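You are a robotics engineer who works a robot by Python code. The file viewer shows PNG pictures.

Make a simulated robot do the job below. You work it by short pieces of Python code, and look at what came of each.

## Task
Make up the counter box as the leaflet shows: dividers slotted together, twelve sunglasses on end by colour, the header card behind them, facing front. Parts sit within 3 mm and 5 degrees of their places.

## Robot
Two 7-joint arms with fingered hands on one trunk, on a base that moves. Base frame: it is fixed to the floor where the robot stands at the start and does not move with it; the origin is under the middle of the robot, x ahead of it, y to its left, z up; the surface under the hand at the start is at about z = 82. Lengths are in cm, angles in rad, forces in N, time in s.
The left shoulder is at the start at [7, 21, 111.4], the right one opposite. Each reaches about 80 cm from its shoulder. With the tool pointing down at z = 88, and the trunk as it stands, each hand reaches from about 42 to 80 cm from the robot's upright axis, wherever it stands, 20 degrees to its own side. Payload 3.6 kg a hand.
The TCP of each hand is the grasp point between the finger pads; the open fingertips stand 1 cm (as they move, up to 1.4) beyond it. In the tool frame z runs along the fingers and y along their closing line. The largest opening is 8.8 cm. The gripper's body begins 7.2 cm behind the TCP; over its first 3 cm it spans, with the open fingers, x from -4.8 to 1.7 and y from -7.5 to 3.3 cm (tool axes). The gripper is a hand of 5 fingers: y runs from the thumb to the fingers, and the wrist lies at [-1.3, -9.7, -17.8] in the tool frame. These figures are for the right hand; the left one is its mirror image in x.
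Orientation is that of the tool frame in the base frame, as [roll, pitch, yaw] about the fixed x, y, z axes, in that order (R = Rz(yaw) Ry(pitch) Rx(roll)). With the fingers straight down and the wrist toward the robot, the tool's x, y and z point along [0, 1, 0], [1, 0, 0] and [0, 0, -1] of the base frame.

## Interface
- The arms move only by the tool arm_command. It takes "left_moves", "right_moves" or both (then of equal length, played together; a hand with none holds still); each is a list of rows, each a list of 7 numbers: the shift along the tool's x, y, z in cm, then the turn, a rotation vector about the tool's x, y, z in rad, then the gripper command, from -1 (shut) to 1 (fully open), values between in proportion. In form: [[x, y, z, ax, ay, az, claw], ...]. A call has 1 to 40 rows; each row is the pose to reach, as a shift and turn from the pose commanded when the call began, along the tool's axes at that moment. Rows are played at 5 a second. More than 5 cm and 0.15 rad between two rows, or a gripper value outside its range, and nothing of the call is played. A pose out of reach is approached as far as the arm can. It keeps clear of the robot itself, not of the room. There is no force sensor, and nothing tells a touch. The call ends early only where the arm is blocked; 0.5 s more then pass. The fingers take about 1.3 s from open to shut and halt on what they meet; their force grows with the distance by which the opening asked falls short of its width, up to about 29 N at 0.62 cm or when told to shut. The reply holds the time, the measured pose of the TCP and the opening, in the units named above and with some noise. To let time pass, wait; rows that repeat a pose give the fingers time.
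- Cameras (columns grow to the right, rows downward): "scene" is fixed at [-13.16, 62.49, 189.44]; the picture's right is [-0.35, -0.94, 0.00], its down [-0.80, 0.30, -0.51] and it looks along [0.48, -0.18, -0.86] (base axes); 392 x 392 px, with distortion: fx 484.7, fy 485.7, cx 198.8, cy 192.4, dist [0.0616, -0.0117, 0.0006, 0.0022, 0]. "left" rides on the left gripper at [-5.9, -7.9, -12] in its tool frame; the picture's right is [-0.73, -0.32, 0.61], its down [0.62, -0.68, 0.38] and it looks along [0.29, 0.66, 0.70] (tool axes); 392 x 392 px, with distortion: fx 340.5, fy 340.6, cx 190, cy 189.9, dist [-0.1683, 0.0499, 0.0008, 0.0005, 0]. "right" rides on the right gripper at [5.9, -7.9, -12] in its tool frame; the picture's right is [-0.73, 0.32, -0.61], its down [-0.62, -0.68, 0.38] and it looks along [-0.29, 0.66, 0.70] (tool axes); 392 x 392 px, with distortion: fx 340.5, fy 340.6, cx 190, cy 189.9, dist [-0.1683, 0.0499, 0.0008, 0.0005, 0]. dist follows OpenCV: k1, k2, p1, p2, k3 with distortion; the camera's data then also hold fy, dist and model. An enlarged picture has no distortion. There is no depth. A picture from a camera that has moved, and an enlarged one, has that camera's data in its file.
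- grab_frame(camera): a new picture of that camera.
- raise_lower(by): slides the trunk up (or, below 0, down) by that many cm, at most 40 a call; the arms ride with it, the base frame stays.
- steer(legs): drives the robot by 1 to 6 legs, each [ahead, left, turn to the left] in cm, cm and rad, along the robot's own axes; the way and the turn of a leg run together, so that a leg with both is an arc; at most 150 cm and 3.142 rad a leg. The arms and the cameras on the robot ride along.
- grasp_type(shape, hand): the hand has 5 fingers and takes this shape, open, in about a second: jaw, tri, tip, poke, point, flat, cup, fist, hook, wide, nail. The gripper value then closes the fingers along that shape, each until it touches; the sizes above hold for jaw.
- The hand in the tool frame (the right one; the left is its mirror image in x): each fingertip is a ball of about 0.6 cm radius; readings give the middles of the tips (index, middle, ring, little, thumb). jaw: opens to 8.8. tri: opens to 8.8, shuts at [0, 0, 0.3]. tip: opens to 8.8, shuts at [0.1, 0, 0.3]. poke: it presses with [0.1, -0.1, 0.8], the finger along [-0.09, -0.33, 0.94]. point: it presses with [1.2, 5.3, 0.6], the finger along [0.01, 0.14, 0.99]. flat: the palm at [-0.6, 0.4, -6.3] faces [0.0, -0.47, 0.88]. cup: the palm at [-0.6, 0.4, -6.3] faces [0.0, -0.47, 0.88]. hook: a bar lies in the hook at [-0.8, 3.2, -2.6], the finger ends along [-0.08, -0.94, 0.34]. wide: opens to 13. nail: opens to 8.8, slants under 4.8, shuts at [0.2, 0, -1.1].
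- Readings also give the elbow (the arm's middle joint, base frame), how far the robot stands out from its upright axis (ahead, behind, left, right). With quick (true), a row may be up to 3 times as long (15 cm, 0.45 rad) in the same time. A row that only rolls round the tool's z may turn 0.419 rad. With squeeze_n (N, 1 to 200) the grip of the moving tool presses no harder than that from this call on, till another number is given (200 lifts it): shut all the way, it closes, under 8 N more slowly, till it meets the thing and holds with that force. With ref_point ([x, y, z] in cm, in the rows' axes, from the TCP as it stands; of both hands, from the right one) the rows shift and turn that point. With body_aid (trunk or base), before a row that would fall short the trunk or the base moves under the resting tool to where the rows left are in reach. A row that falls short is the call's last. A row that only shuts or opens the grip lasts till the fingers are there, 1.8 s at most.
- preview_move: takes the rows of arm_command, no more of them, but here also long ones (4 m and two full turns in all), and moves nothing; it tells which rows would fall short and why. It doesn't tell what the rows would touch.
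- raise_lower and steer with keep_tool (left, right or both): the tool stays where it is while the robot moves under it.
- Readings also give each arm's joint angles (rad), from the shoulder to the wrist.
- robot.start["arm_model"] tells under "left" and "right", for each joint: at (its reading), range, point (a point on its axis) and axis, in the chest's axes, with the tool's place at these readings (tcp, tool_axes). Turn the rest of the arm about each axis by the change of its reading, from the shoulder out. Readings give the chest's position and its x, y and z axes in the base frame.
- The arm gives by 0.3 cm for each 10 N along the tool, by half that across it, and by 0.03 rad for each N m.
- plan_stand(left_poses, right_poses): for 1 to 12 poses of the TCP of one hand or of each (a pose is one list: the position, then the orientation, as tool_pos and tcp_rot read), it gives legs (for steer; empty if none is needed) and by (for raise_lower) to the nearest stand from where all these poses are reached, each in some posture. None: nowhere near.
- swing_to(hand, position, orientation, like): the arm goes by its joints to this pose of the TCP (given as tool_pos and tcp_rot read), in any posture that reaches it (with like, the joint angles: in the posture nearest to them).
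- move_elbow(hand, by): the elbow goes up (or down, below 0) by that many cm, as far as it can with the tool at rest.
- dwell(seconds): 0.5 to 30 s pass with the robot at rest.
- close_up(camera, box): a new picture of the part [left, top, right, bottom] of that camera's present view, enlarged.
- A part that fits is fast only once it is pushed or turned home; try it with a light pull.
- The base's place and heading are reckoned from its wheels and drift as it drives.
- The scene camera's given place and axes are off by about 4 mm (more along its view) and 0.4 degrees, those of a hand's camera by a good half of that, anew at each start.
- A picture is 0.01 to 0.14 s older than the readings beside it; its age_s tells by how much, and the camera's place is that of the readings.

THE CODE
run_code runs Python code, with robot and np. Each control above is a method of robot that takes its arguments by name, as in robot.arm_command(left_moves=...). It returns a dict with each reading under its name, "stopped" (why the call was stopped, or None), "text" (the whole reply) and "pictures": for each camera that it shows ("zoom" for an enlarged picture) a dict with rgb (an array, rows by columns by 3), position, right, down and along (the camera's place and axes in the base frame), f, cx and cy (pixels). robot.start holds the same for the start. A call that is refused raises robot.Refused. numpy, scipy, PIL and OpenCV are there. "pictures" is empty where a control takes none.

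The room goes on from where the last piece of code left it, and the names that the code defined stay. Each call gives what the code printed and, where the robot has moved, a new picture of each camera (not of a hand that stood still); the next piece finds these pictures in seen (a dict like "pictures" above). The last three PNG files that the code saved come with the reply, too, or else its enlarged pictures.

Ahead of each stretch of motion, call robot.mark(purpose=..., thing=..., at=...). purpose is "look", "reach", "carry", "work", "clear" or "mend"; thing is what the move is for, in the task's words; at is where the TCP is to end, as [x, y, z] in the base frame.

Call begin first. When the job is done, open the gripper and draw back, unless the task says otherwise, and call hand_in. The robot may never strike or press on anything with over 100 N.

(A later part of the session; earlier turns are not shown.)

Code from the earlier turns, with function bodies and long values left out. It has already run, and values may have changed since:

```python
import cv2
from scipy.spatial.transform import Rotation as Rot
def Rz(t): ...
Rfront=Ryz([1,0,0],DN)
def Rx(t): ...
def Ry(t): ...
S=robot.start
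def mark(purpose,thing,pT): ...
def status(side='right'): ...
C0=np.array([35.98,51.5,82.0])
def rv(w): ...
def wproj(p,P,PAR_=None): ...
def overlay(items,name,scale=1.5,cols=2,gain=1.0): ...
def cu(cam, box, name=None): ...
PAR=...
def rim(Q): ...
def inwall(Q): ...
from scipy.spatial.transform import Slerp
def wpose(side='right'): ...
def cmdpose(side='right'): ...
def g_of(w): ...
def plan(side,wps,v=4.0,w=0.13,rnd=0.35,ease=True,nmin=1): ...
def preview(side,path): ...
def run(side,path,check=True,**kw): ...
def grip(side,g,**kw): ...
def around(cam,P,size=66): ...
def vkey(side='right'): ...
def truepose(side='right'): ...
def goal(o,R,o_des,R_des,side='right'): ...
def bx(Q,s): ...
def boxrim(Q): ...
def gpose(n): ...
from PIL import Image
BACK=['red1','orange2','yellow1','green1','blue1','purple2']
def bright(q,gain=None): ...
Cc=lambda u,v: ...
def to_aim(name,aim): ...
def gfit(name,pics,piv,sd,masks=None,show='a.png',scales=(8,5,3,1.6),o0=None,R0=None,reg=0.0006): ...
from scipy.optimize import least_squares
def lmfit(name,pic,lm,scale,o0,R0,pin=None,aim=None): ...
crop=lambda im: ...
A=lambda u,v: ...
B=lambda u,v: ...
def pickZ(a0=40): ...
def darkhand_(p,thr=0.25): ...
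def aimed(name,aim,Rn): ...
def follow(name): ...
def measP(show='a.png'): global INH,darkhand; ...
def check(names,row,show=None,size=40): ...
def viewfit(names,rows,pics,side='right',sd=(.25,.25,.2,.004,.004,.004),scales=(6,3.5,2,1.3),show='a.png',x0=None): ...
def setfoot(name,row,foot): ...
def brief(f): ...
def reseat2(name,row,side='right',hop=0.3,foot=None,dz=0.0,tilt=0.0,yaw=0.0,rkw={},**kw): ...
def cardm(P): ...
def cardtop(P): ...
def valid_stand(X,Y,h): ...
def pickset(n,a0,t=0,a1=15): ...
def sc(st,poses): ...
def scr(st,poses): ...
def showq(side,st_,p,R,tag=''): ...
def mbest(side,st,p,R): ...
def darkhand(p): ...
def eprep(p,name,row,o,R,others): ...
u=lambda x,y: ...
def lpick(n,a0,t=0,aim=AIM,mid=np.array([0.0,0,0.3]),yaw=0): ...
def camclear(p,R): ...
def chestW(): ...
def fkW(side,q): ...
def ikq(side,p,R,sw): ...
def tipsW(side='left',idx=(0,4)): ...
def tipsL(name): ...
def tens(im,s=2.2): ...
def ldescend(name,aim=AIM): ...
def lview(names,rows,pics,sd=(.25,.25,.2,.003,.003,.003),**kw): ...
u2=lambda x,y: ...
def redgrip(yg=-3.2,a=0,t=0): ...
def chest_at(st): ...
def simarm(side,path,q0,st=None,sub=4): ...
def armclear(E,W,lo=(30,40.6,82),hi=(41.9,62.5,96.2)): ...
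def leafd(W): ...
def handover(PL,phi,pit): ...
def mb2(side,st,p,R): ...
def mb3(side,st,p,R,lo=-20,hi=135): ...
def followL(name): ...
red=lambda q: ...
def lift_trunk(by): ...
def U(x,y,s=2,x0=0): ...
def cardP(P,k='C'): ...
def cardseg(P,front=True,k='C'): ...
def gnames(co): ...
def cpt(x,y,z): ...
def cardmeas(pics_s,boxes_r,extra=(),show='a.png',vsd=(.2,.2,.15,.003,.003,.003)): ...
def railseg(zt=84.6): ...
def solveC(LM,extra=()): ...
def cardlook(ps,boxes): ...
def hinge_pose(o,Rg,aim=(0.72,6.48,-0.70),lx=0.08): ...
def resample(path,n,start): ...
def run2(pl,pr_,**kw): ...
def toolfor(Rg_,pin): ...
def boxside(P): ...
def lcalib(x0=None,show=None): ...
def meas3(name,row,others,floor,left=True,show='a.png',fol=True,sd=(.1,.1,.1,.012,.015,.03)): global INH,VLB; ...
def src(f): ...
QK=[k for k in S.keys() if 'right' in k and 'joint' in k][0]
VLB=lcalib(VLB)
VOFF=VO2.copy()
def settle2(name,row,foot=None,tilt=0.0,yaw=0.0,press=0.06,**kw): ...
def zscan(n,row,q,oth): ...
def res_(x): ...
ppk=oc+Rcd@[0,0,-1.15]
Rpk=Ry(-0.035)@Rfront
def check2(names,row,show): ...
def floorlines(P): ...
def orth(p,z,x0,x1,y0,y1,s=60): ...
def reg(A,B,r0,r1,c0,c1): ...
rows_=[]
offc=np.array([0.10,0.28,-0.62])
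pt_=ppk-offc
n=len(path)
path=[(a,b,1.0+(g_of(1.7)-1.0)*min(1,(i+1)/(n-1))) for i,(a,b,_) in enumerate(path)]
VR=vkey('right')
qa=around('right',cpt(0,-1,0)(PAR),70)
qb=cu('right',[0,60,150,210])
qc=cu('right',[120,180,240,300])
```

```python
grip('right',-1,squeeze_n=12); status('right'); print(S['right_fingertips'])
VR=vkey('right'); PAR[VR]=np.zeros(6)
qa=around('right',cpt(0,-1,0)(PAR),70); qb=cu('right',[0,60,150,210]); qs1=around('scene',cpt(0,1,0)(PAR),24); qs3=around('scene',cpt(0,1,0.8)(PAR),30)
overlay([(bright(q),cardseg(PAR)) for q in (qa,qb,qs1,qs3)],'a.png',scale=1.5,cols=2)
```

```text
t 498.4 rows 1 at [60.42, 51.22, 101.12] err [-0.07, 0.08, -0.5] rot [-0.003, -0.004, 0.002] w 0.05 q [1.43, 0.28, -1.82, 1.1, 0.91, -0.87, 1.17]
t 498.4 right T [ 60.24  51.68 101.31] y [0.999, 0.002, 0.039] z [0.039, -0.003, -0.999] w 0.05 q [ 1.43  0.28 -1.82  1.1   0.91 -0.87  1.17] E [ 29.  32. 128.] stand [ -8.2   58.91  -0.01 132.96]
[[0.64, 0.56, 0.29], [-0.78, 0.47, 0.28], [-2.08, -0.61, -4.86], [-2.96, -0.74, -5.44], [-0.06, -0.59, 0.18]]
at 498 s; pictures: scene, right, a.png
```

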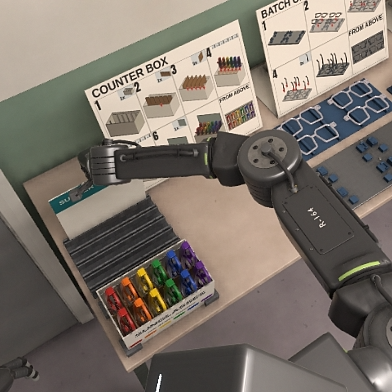

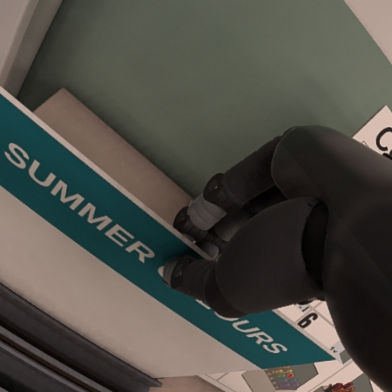

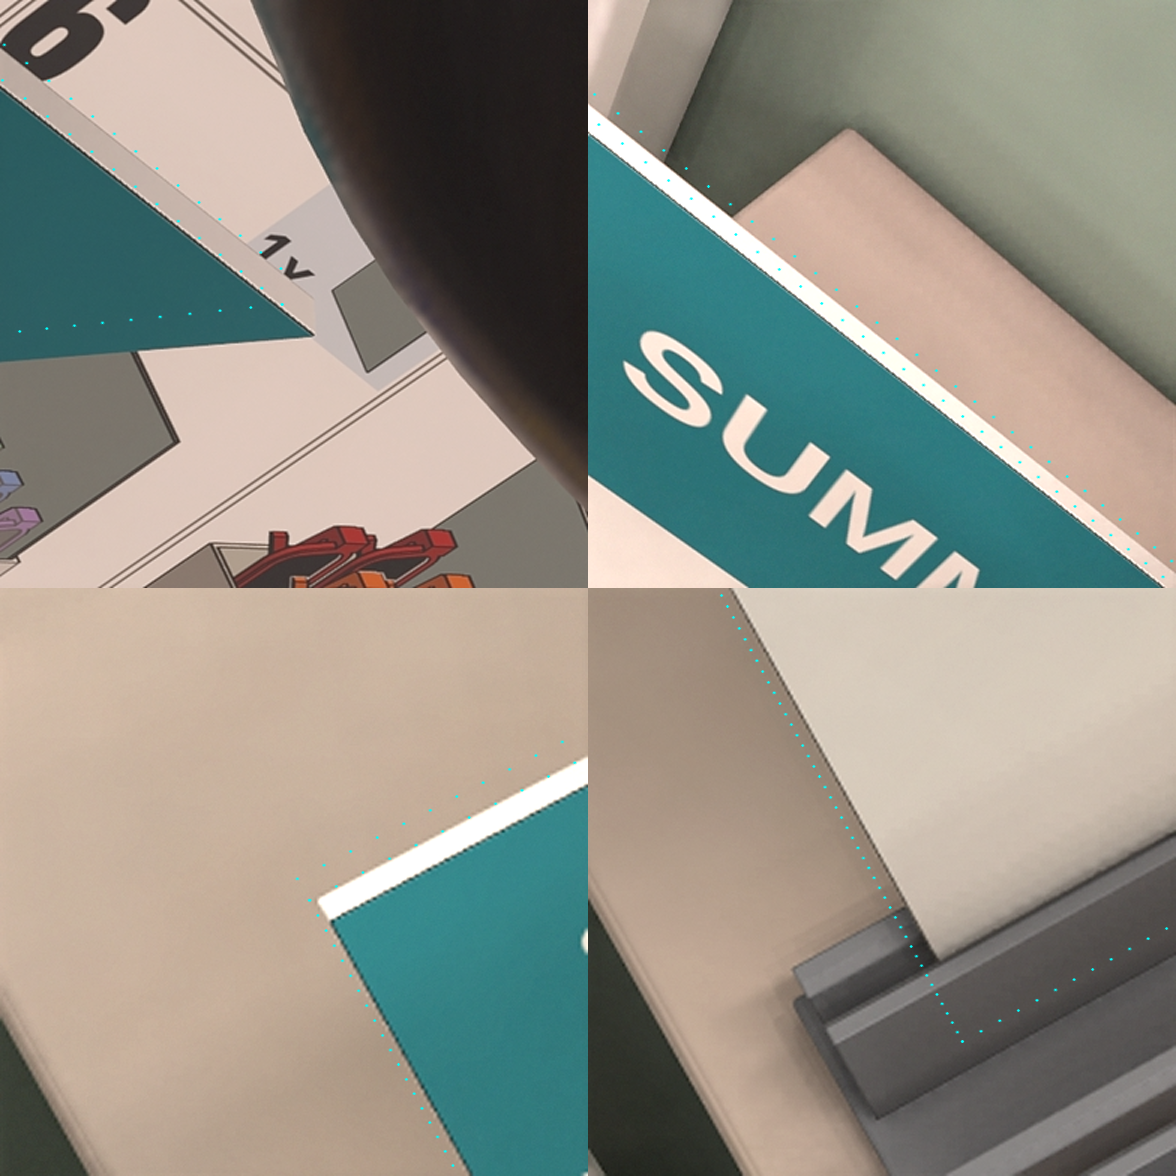

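```python
PAR['C']=np.r_[60.40,51.27,102.15,0,0.022,-0.002]; pt,Rt=truepose(); oc,Rcd=cardP(PAR); INHC=(Rt.T@(oc-pt),Rt.T@Rcd); print(INHC)
pc,Rc,_=cmdpose(); Rh=Ry(-0.06)@Rfront; pe=np.array([42.35,51.45,113.0])
mark('carry','header card',[41.3,51.55,101.1])
wps=[(pc+[0,0,4.0],Rc,None),([55,51.3,109.8],Rh,None),([47.5,51.4,113.0],Rh,None),(pe,Rh,None)]
path=plan('right',wps,v=[1.3,2.2,2.2,1.5],w=0.05,rnd=0.3)
print([a.round(1).tolist() for a,b,g in path]); print(preview('right',path))
for q_,E,W,e in simarm('right',path,S[QK])[-2:]: print(q_.round(2),E.round(0),W.round(0),round(e,2))
run('right',path); status('right'); print(S['right_fingertips'])
```

```text
(array([ 0.04,  0.02, -1.03]), array([[-0.  ,  1.  , -0.  ],
       [ 1.  ,  0.  ,  0.06],
       [ 0.06, -0.  , -1.  ]]))
[[60.5, 51.1, 102.1], [60.5, 51.1, 103.4], [60.5, 51.1, 104.6], [60.0, 51.2, 105.9], [58.4, 51.2, 107.2], [56.7, 51.2, 108.5], [55.0, 51.3, 109.7], [53.1, 51.3, 110.6], [51.1, 51.4, 111.5], [49.2, 51.4, 112.3], [47.3, 51.4, 112.9], [45.8, 51.4, 113.0], [44.4, 51.4, 113.0], [42.9, 51.4, 113.0], [42.3, 51.4, 113.0]]
every row is in reach
[ 1.68  0.6  -1.78  2.07  0.86 -1.37  1.6 ] [ 26.  22. 135.] [ 32.  50. 130.] 0.01
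[ 1.68  0.6  -1.78  2.1   0.86 -1.38  1.61] [ 26.  22. 135.] [ 32.  50. 130.] 0.01
t 502.0 rows 15 at [42.12, 51.46, 112.58] err [-0.23, 0.01, -0.42] rot [-0.004, -0.004, 0.002] w 0.05 q [1.89, 0.55, -2.01, 2.11, 0.92, -1.24, 1.74]
t 502.0 right T [ 41.94  51.92 112.77] y [0.998, 0.002, 0.064] z [0.064, -0.004, -0.998] w 0.05 q [ 1.89  0.55 -2.01  2.11  0.92 -1.24  1.74] E [ 25.  24. 140.] stand [ -8.2   58.91  -0.01 132.58]
[[0.78, 0.32, 0.23], [-0.73, 0.45, 0.26], [-2.15, -0.44, -5.35], [-3.16, -0.5, -5.89], [-0.06, -0.59, 0.18]]
at 502 s; pictures: scene, right
```

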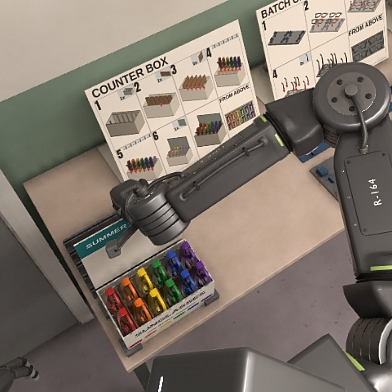

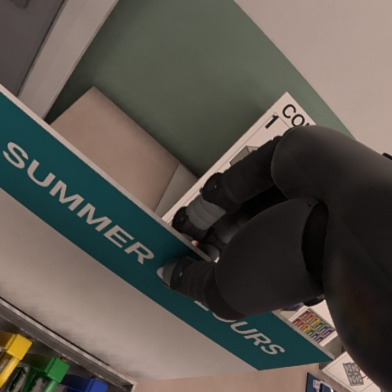

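```python
def cardshots(pred=True):
    global VLB
    VR=vkey('right')
    if VR not in PAR: PAR[VR]=VOFF.copy()
    if pred:
        pt,Rt=truepose('right'); PAR['C']=np.r_[pt+Rt@INHC[0],Rot.from_matrix(Rt@INHC[1]).as_rotvec()]
    PAR[vkey('left')]=VLB
    Q=[around('scene',cpt(0,1,1)(PAR),20),around('scene',cpt(0,1,0)(PAR),24),around('left',cpt(0,1,1)(PAR),60),
       around('right',cpt(0,-1,1)(PAR),60),around('right',cpt(0,-1,0)(PAR),60),around('scene',cpt(0,-1,1)(PAR),20)]
    return Q
def cardshow(Q,name='a.png'):
    overlay([(bright(q),np.concatenate([cardseg(PAR),boxrim(PAR),bx(PAR,inwall(PAR))])) for q in Q],name,scale=1.5,cols=3)
VOFF=np.zeros(6)
VLB=lcalib(VLB)
Q=cardshots(); cardshow(Q); print(cpt(0,1,1)(PAR),cpt(0,-1,1)(PAR))
```

```text
[42.15 62.   93.65] [42.11 40.97 93.67]
at 502 s; pictures: a.png
```

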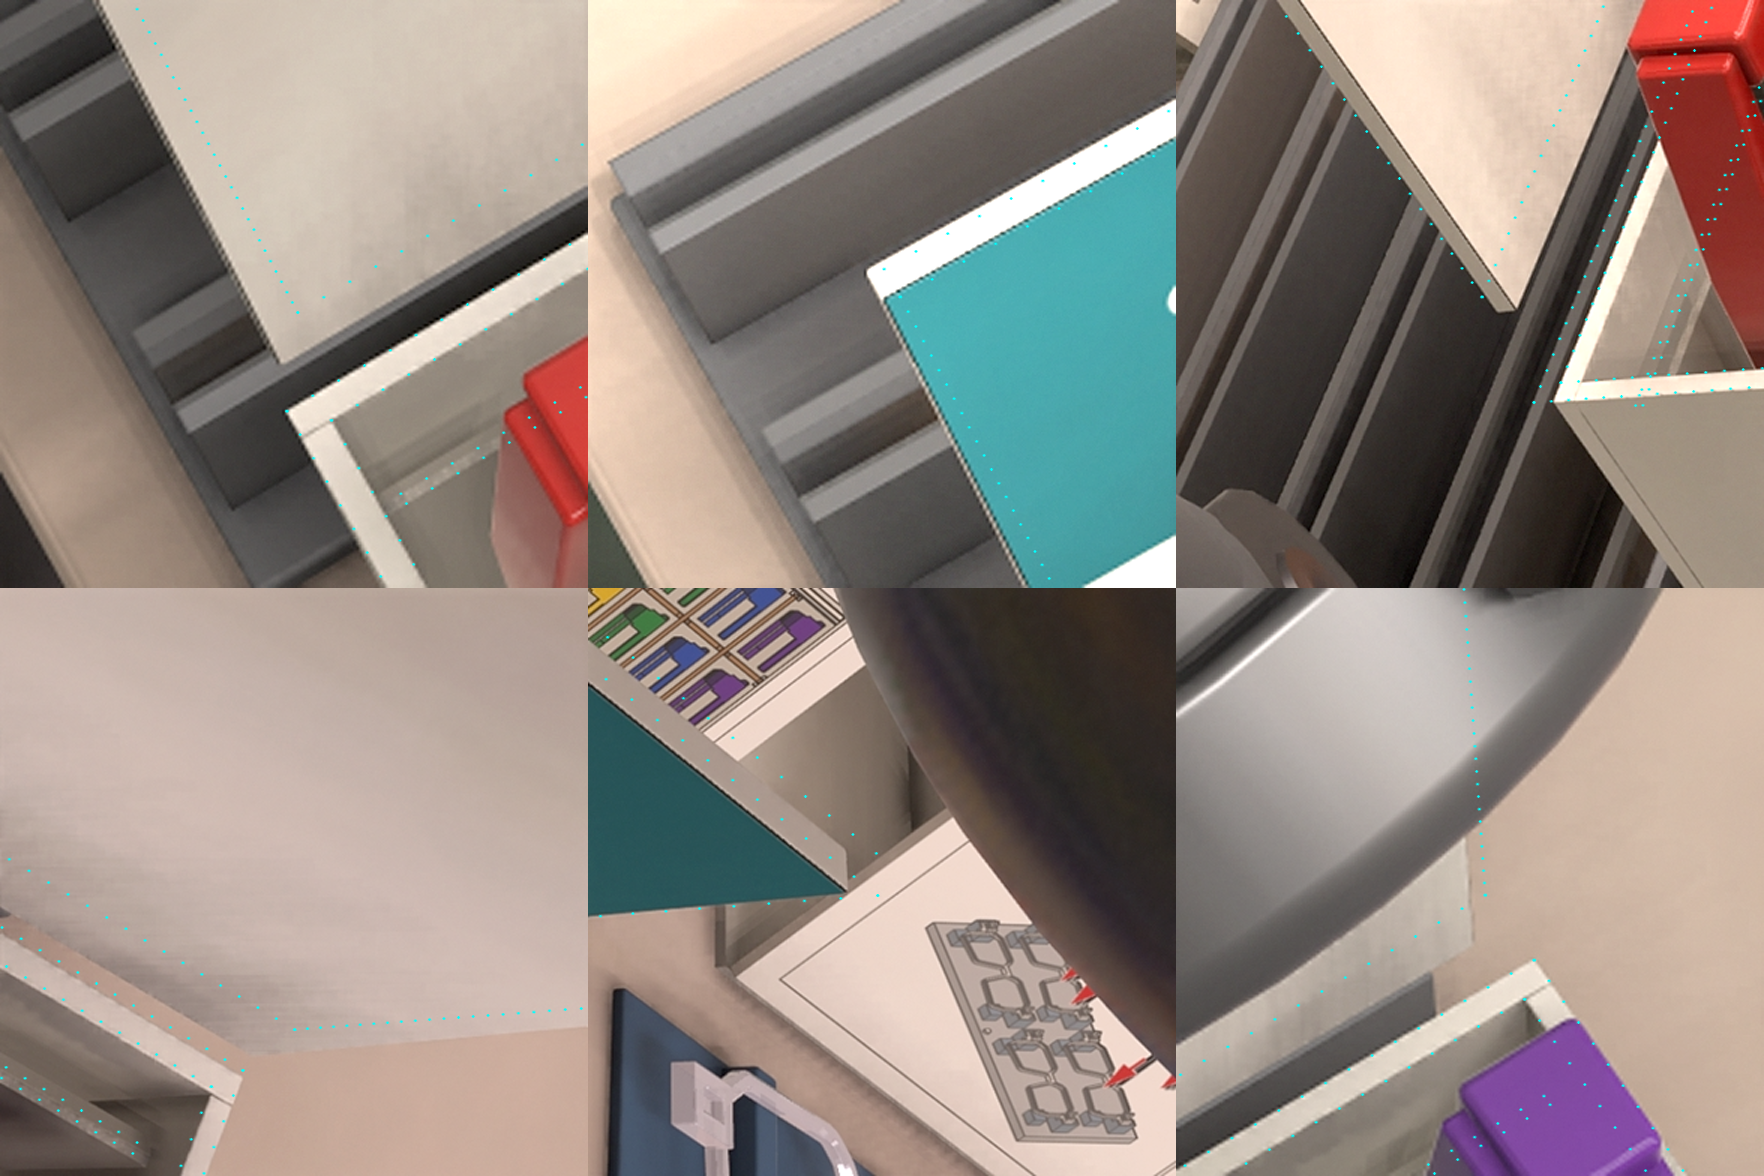

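```python
def B_(x,y,z): return lambda P:bx(P,[x,y,z])
def V3(i,x,y): return (Q[i],U(x-588*(i%3),y-588*(i//3),1.5))
def solveC2(LM):
    global VOFF,VLB,INHC
    VR=vkey('right'); VL=vkey('left'); C_0=PAR['C'].copy(); v0=VOFF.copy(); l0=VLB.copy()
    def res_(x):
        PAR['C']=C_0+x[:6]; PAR[VR]=v0+x[6:12]; PAR[VL]=l0+x[12:18]
        return np.r_[np.concatenate([(wproj(q_,f_(PAR))[0]-uv_)/1.2 for (q_,uv_),f_ in LM]),x[6:12]/[.25,.25,.15,.003,.003,.004],x[12:18]/[.3,.3,.3,.002,.002,.002],x[:6]/[1,1,1,.05,.05,.1]]
    r=least_squares(res_,np.zeros(18)); res_(r.x); print('  res',r.fun[:2*len(LM)].round(1)); print('  card',PAR['C'].round(3).tolist(),'viewR',r.x[6:12].round(3).tolist(),'viewL',r.x[12:].round(3).tolist()); cardrep()
    pt,Rt=truepose(); oc,Rcd=cardP(PAR); INHC=(Rt.T@(oc-pt),Rt.T@Rcd)
def cardrep():
    def rel(P_): d=PAR['bp']; return (P_-C0-[d[0],d[1],0])@rv([0,0,d[2]])+C0
    L=rel(cpt(0,1,1)(PAR)); R_=rel(cpt(0,-1,1)(PAR)); T_=rel(cardP(PAR)[0])
    print('  left  dX %.2f gapY %.2f z %.2f | right dX %.2f gapY %.2f z %.2f | top dX %.2f dY %.2f z %.2f'%(L[0]-41.27,62.14-L[1],L[2],R_[0]-41.27,R_[1]-40.86,R_[2],T_[0]-41.27,T_[1]-51.5,T_[2]))
LM=[(V3(0,281,364),cpt(-1,1,1)),(V3(1,886,299),cpt(-1,1,0)),(V3(1,867,270),cpt(1,1,0)),(V3(2,1517,310),cpt(-1,1,1)),(V3(2,1496,311),cpt(1,1,1)),(V3(3,243,1054),cpt(-1,-1,1)),(V3(4,848,890),cpt(-1,-1,0)),(V3(5,1474,940),cpt(-1,-1,1)),
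    (V3(2,1555,404),B_(41.87,62.43,92.24)),(V3(2,1584,382),B_(41.58,62.14,92.24)),(V3(3,243,1077),B_(41.87,40.57,92.24)),(V3(3,211,1094),B_(41.58,40.86,92.24)),(V3(0,287,411),B_(41.87,62.43,92.24)),(V3(0,329,421),B_(41.58,62.14,92.24))]
solveC2(LM); cardshow(Q)
```

```text
res [-0.3 -0.5 -0.7 -0.4  0.9  0.3 -0.3 -0.1  1.3  0.4  3.1 -0.3 -0.1  0.  -1.1  2.5  0.  -0.8 -1.1  0.5 -1.6  0.2 -1.4  0.  -0.3 -0.2  1.2 -0.7]
  card [42.104, 51.602, 113.584, 0.011, 0.016, 0.002] viewR [0.103, -0.046, -0.011, 0.001, 0.0, -0.0] viewL [0.289, -0.017, 0.014, -0.0, -0.001, 0.0]
  left  dX 0.51 gapY -0.15 z 93.75 | right dX 0.64 gapY 0.40 z 93.52 | top dX 0.88 dY 0.06 z 113.58
at 502 s; pictures: a.png
```

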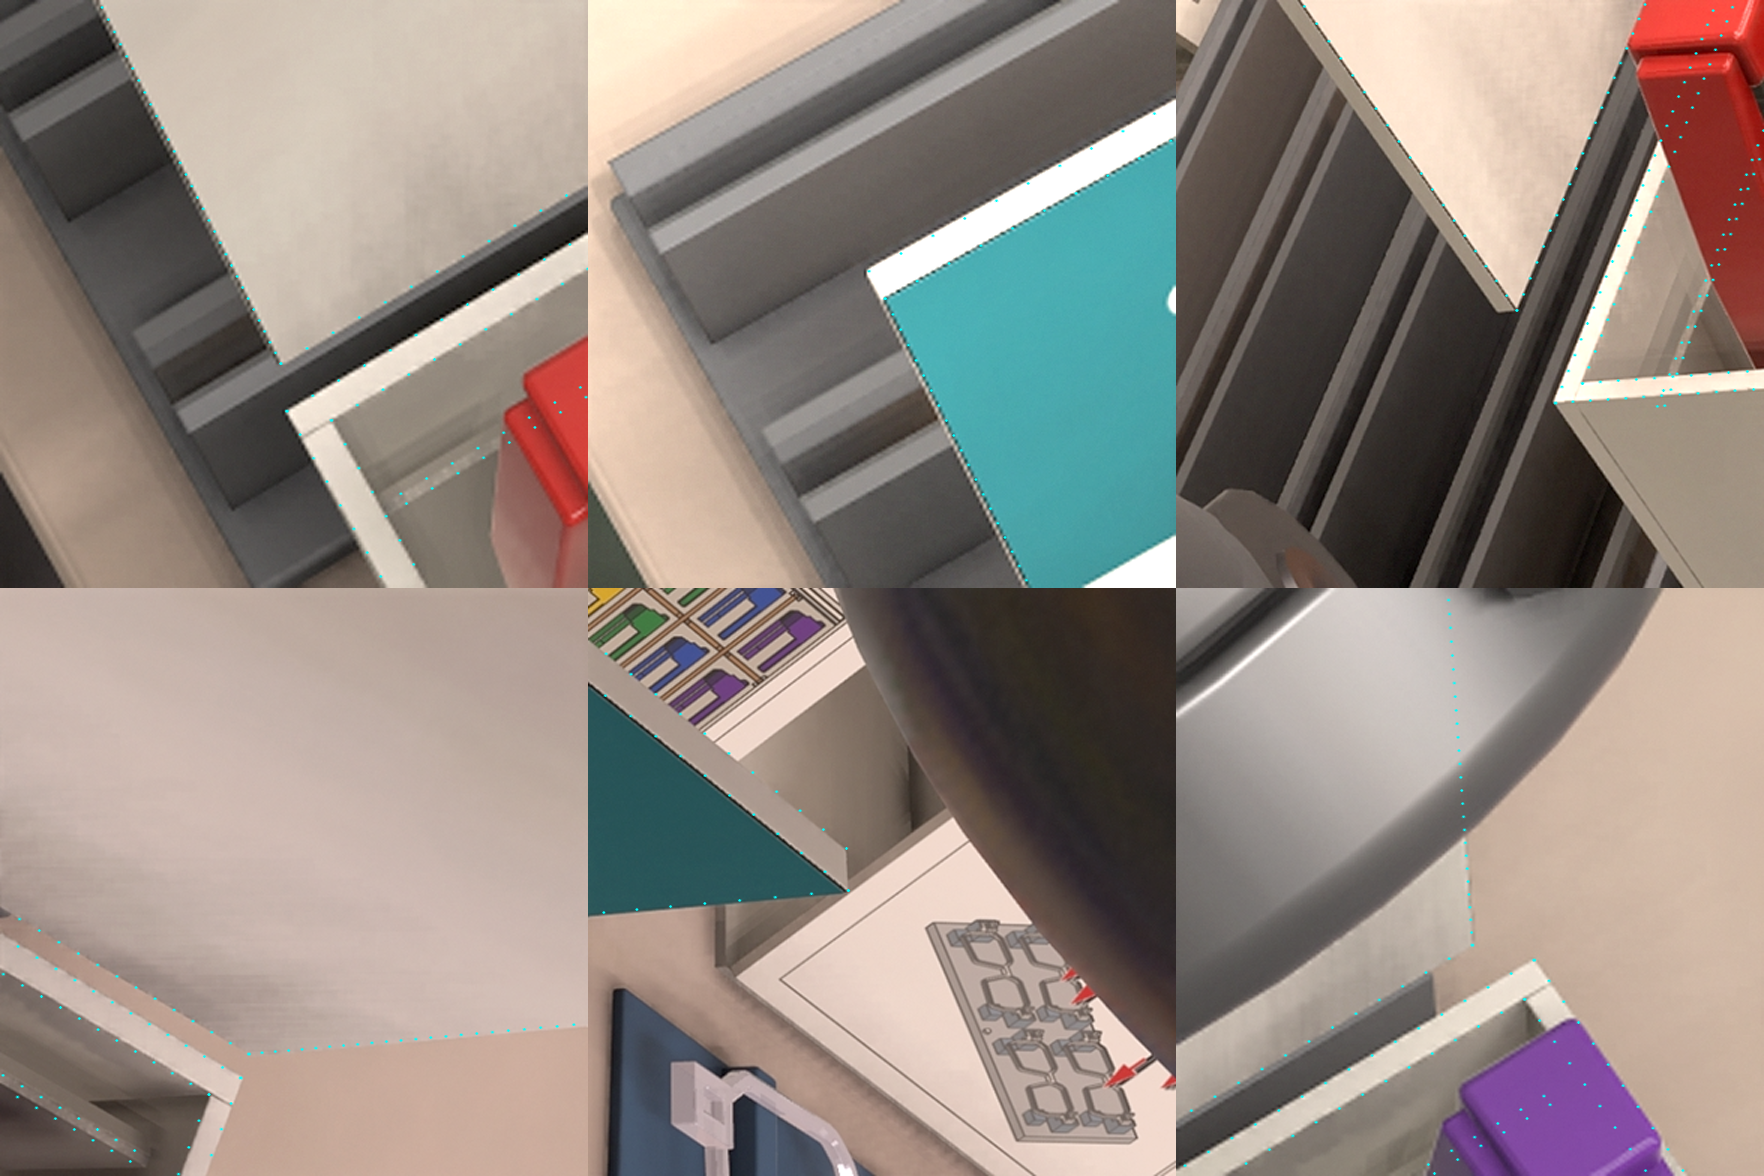

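```python
def cardgoal(dX,dY,zb,pitch=0.0,roll=0.0,yaw=0.0):
    Rd=Rz(PAR['bp'][2]+yaw)@Ry(pitch)@Rx(roll); b=bx(PAR,[41.27+dX,51.5+dY,zb]); od=b+Rd@[0,0,PAR['card'][1]]
    oc,Rcd=cardP(PAR); return goal(oc,Rcd,od,Rd)
pg,Rg_=cardgoal(-0.2,0,92.6); pc,Rc,_=cmdpose(); print((pg-pc).round(2),Rot.from_matrix(Rg_@Rc.T).as_rotvec().round(3))
VOFF=PAR[vkey('right')].copy(); VLB=PAR[vkey('left')].copy()
sl=Slerp([0,1],Rot.from_matrix([Rc,Rg_]))
run('right',[(pc+(pg-pc)*np.array([.4,.4,.15]),sl(0.4).as_matrix(),-1),(pc+(pg-pc)*np.array([.85,.85,.6]),sl(0.85).as_matrix(),-1),(pg,Rg_,-1)]); status('right'); print(S['right_fingertips'])
Q=cardshots(); cardshow(Q); cardrep()
```

```text
[-1.07 -0.07 -1.03] [-0.01 -0.02 -0.01]
t 503.0 rows 3 at [40.95, 51.41, 111.49] err [-0.33, 0.02, -0.48] rot [-0.007, -0.006, 0.0] w 0.05 q [1.92, 0.51, -2.09, 2.15, 0.87, -1.24, 1.84]
t 503.0 right T [ 40.77  51.87 111.68] y [0.997, -0.005, 0.081] z [0.081, -0.018, -0.997] w 0.05 q [ 1.92  0.51 -2.09  2.15  0.87 -1.24  1.84] E [ 25.  24. 141.] stand [ -8.2   58.91  -0.01 132.59]
[[0.78, 0.32, 0.23], [-0.73, 0.45, 0.26], [-2.15, -0.44, -5.35], [-3.16, -0.5, -5.89], [-0.06, -0.59, 0.18]]
  left  dX -0.24 gapY 0.17 z 92.51 | right dX -0.27 gapY 0.08 z 92.57 | top dX -0.30 dY 0.02 z 112.49
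at 503 s; pictures: scene, right, a.png
```

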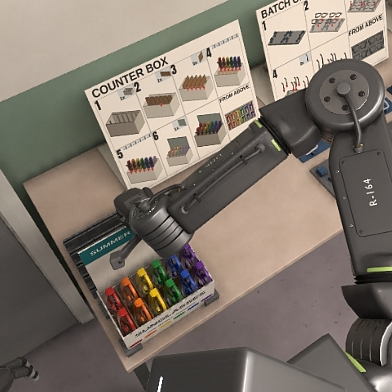

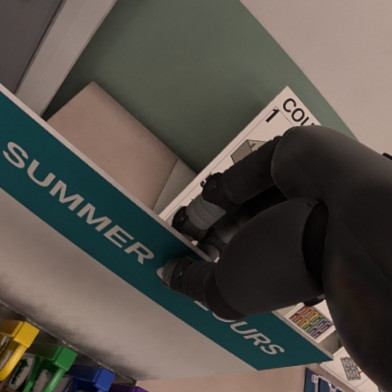

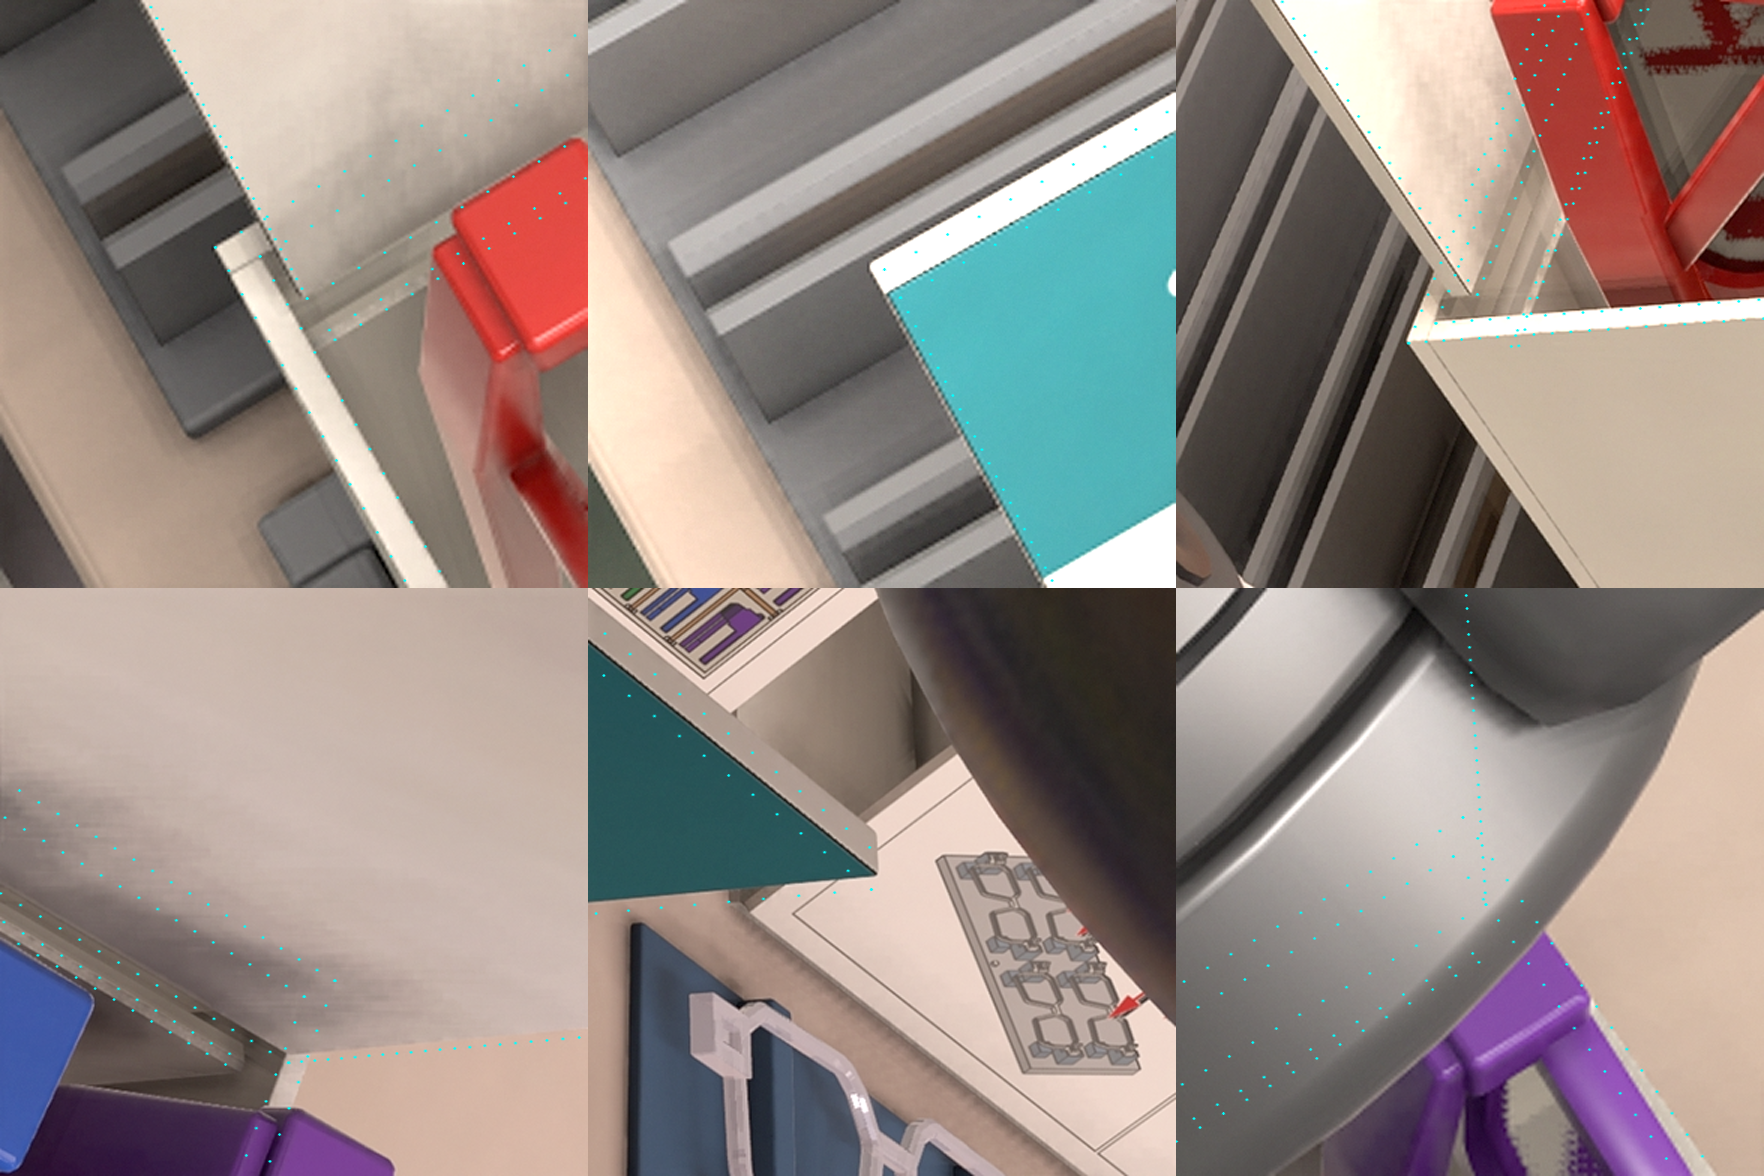

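```python
LM=[(V3(0,301,298),cpt(-1,1,1)),(V3(1,889,293),cpt(-1,1,0)),(V3(1,869,265),cpt(1,1,0)),(V3(2,1473,293),cpt(-1,1,1)),(V3(2,1454,294),cpt(1,1,1)),(V3(3,287,1053),cpt(-1,-1,1)),(V3(4,877,874),cpt(-1,-1,0)),
    (V3(2,1409,343),B_(41.87,62.43,92.24)),(V3(2,1438,321),B_(41.58,62.14,92.24))]
solveC2(LM)
q5=around('right',cpt(0,-1,1)(PAR),34); q6=around('scene',cpt(0,1,1)(PAR),12); q7=around('left',cpt(0,1,1)(PAR),30)
overlay([(bright(q),np.concatenate([cardseg(PAR),boxrim(PAR),bx(PAR,inwall(PAR))])) for q in (q6,q7,q5)],'a.png',scale=1.6,cols=3)
```

```text
res [-0.6 -0.4 -1.   0.1  1.2  0.   0.2 -0.2  0.5  0.   0.1  0.2 -0.  -0.1  0.1 -0.5 -0.9  0.7]
  card [40.983, 51.632, 112.572, -0.004, -0.001, -0.004] viewR [0.064, -0.028, -0.02, -0.001, 0.002, 0.0] viewL [0.001, 0.014, 0.009, 0.0, -0.0, 0.0]
  left  dX -0.23 gapY 0.12 z 92.58 | right dX -0.22 gapY 0.13 z 92.66 | top dX -0.24 dY 0.08 z 112.57
at 503 s; pictures: a.png
```

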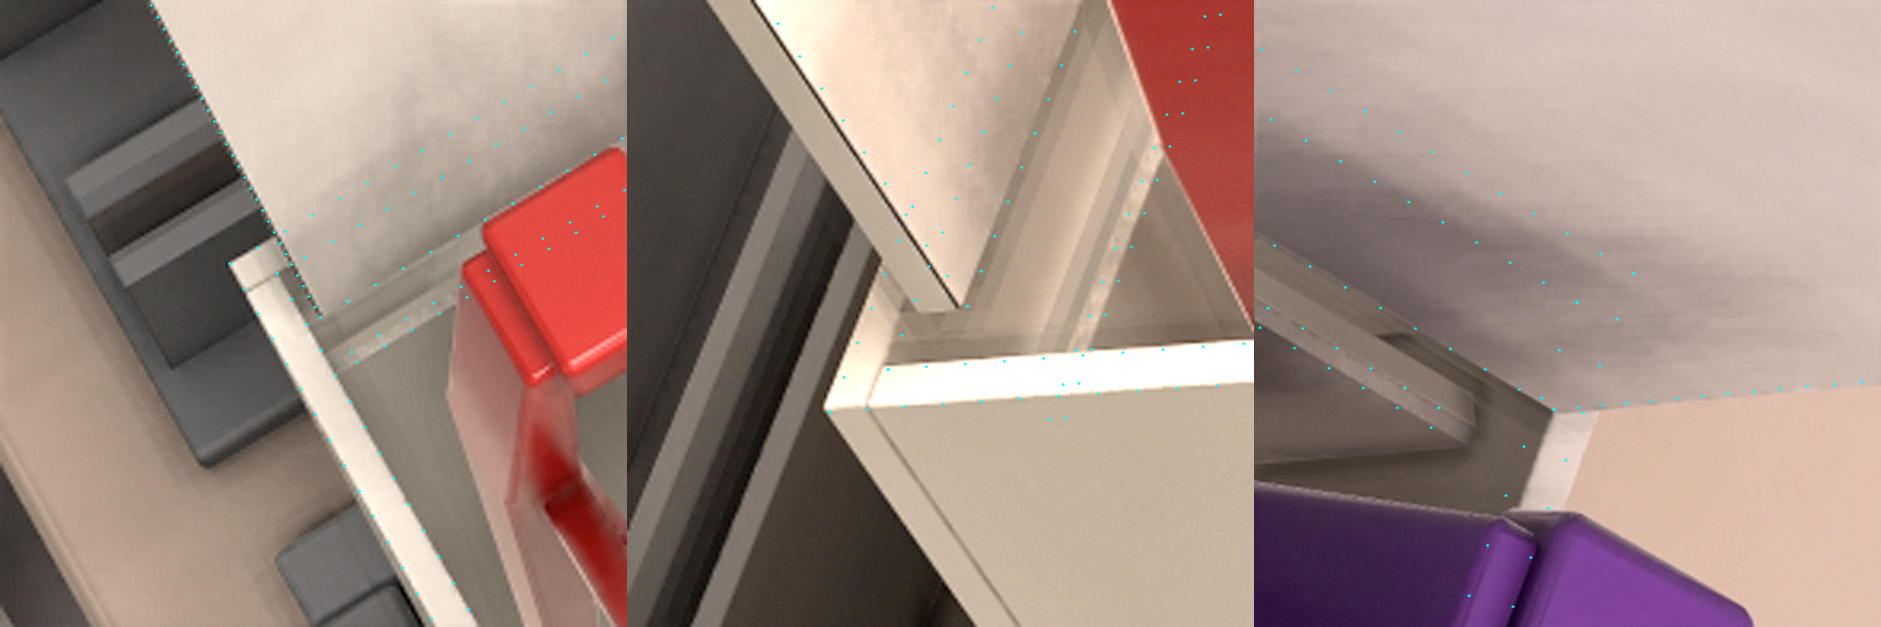

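```python
VOFF=PAR[vkey('right')].copy(); VLB=PAR[vkey('left')].copy()
rows_=[cardgoal(dx,0,z,roll=-0.002)+(-1,) for dx,z in [(-0.14,92.15),(0.02,91.85),(0.08,91.45),(0.05,90.6),(0.03,89.5)]]
print([(a-cmdpose()[0]).round(2).tolist() for a,b,g in rows_])
run('right',rows_); status('right'); print(S['right_fingertips'])
Q=cardshots(); Q[0]=around('scene',bx(PAR,[41.3,62,92.2]),20); Q[2]=around('left',bx(PAR,[41.3,62,92.2]),60); Q[3]=around('right',bx(PAR,[41.3,41,92.2]),70); Q[5]=around('scene',bx(PAR,[41.3,41,92.2]),20); cardshow(Q); cardrep()
```

```text
[[0.1, -0.04, -0.47], [0.26, -0.04, -0.77], [0.32, -0.04, -1.17], [0.29, -0.04, -2.02], [0.27, -0.04, -3.12]]
t 504.6 rows 5 at [41.34, 51.33, 108.47] err [-0.2, -0.02, -0.38] rot [-0.009, -0.007, 0.001] w 0.00 q [1.85, 0.5, -2.12, 2.12, 0.78, -1.22, 1.88]
t 504.6 right T [ 41.16  51.79 108.66] y [0.997, -0.005, 0.081] z [0.081, -0.018, -0.997] w 0.0 q [ 1.85  0.5  -2.12  2.12  0.78 -1.22  1.88] E [ 27.  25. 139.] stand [ -8.19  58.91  -0.01 132.95]
[[0.75, 0.4, 0.44], [-0.73, 0.45, 0.26], [-2.06, -0.41, -5.43], [-3.16, -0.5, -5.89], [-0.06, -0.59, 0.18]]
  left  dX 0.16 gapY 0.20 z 89.56 | right dX 0.18 gapY 0.05 z 89.64 | top dX 0.15 dY 0.01 z 109.55
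at 505 s; pictures: scene, right, a.png
```

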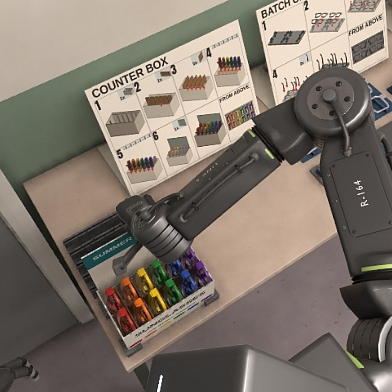

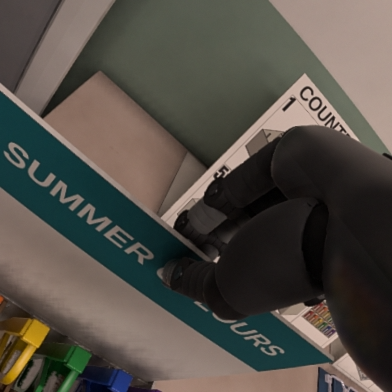

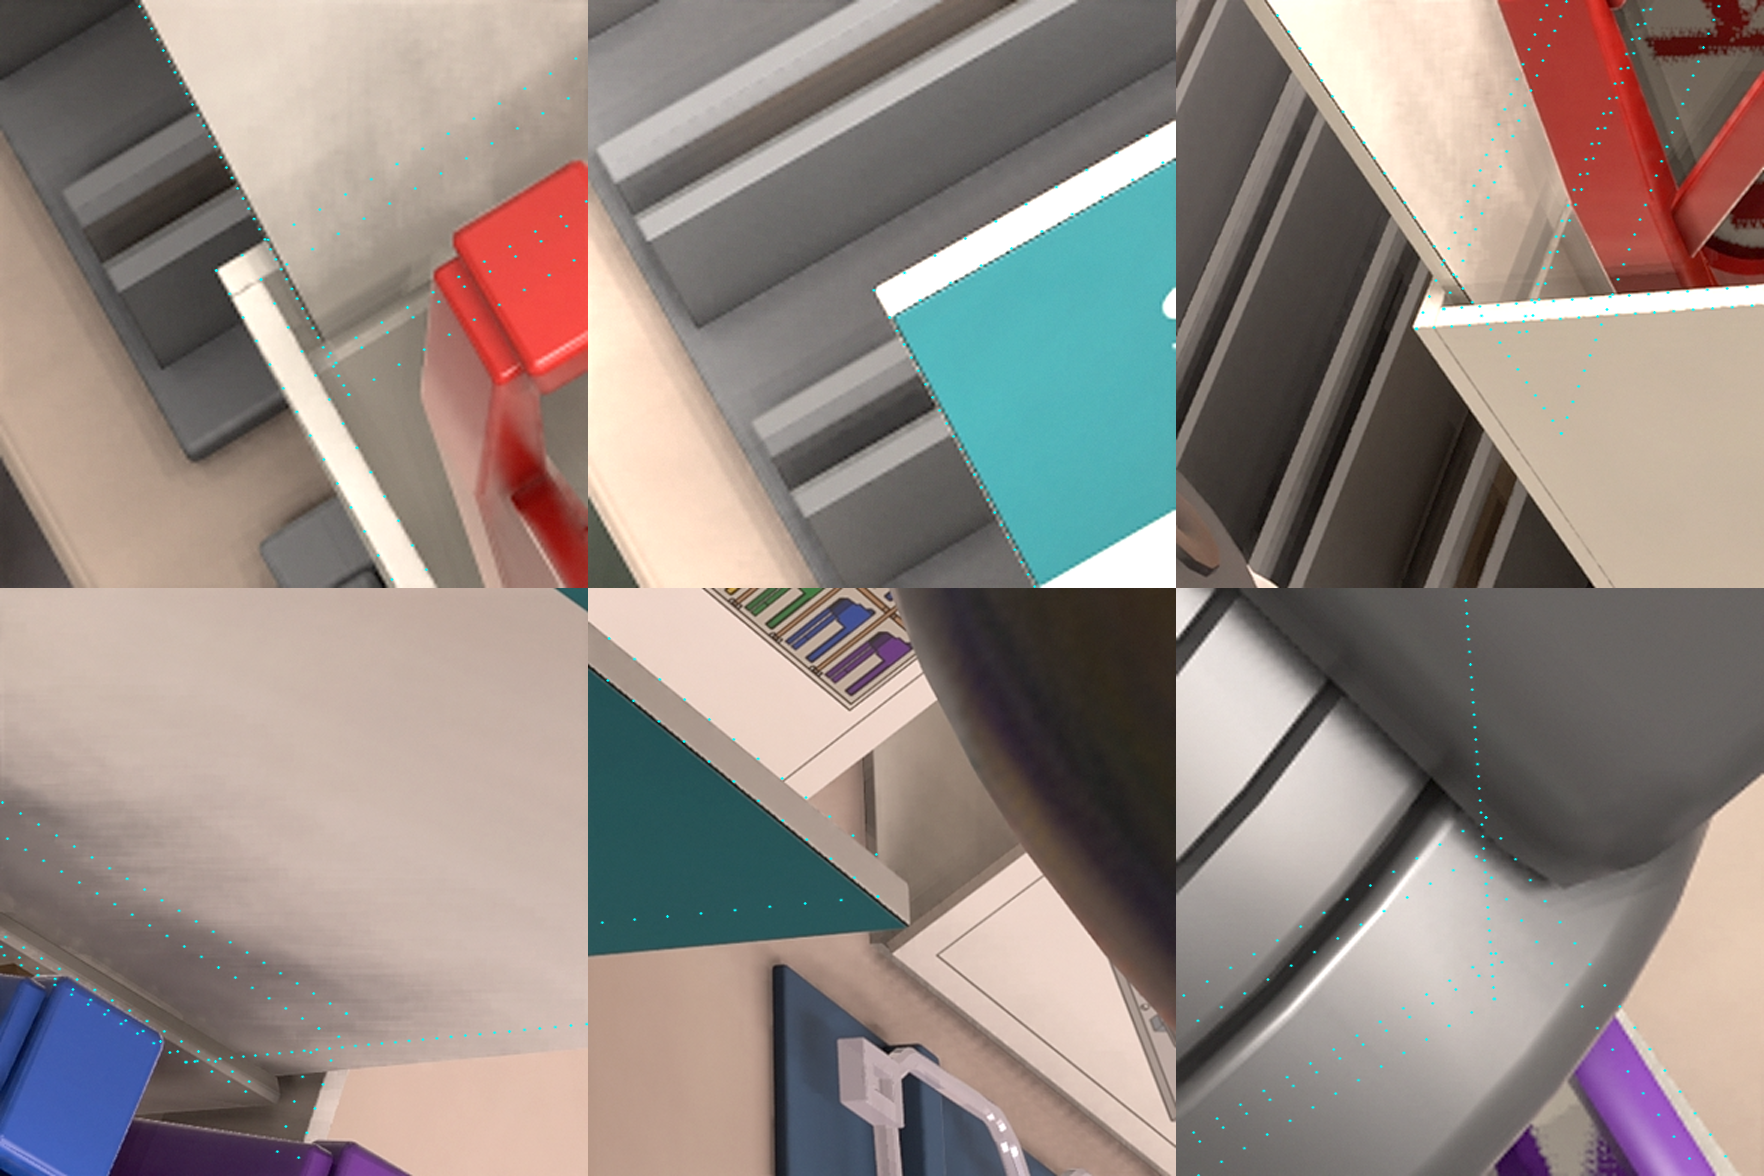

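```python
mark('work','header card',[41.3,51.55,101.1])
p1,R1=cardgoal(0.03,0.0,86.0,roll=-0.001); p2,R2=cardgoal(0.02,0.0,82.6); p3,R3=cardgoal(0.02,0.0,82.15)
path=plan('right',[(p1,R1,-1),(p2,R2,-1),(p3,R3,-1)],v=[1.3,1.2,0.4],w=0.03,rnd=0.2)
print([(a-cmdpose()[0]).round(2).tolist() for a,b,g in path])
run('right',path); status('right'); print(S['right_fingertips'])
Q=cardshots(); Q[0]=around('scene',bx(PAR,[41.3,62,92.2]),20); Q[2]=around('left',bx(PAR,[41.3,62,94]),90); Q[3]=around('right',bx(PAR,[41.3,41,92.2]),70); Q[5]=around('scene',cpt(0,-1,0)(PAR),24); cardshow(Q); cardrep()
```

```text
[[-0.02, 0.0, -0.7], [-0.07, 0.01, -1.92], [-0.11, 0.02, -3.15], [-0.13, 0.01, -4.31], [-0.13, 0.01, -5.45], [-0.13, 0.0, -6.57], [-0.14, -0.0, -7.24], [-0.14, -0.0, -7.45]]
t 506.5 rows 8 at [41.29, 51.38, 100.95] err [-0.13, 0.04, -0.45] rot [-0.007, -0.011, 0.003] w 0.00 q [1.68, 0.45, -2.2, 2.04, 0.58, -1.19, 1.98]
t 506.5 right T [ 41.1   51.84 101.14] y [0.996, -0.003, 0.085] z [0.085, -0.012, -0.996] w 0.0 q [ 1.68  0.45 -2.2   2.04  0.58 -1.19  1.98] E [ 27.  26. 134.] stand [ -8.19  58.91  -0.01 132.7 ]
[[0.75, 0.4, 0.44], [-0.73, 0.45, 0.26], [-2.06, -0.41, -5.43], [-3.16, -0.5, -5.89], [-0.02, -0.75, 0.15]]
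  left  dX 0.16 gapY 0.03 z 82.11 | right dX 0.21 gapY 0.22 z 82.06 | top dX 0.09 dY 0.05 z 102.03
at 507 s; pictures: scene, right, a.png
```

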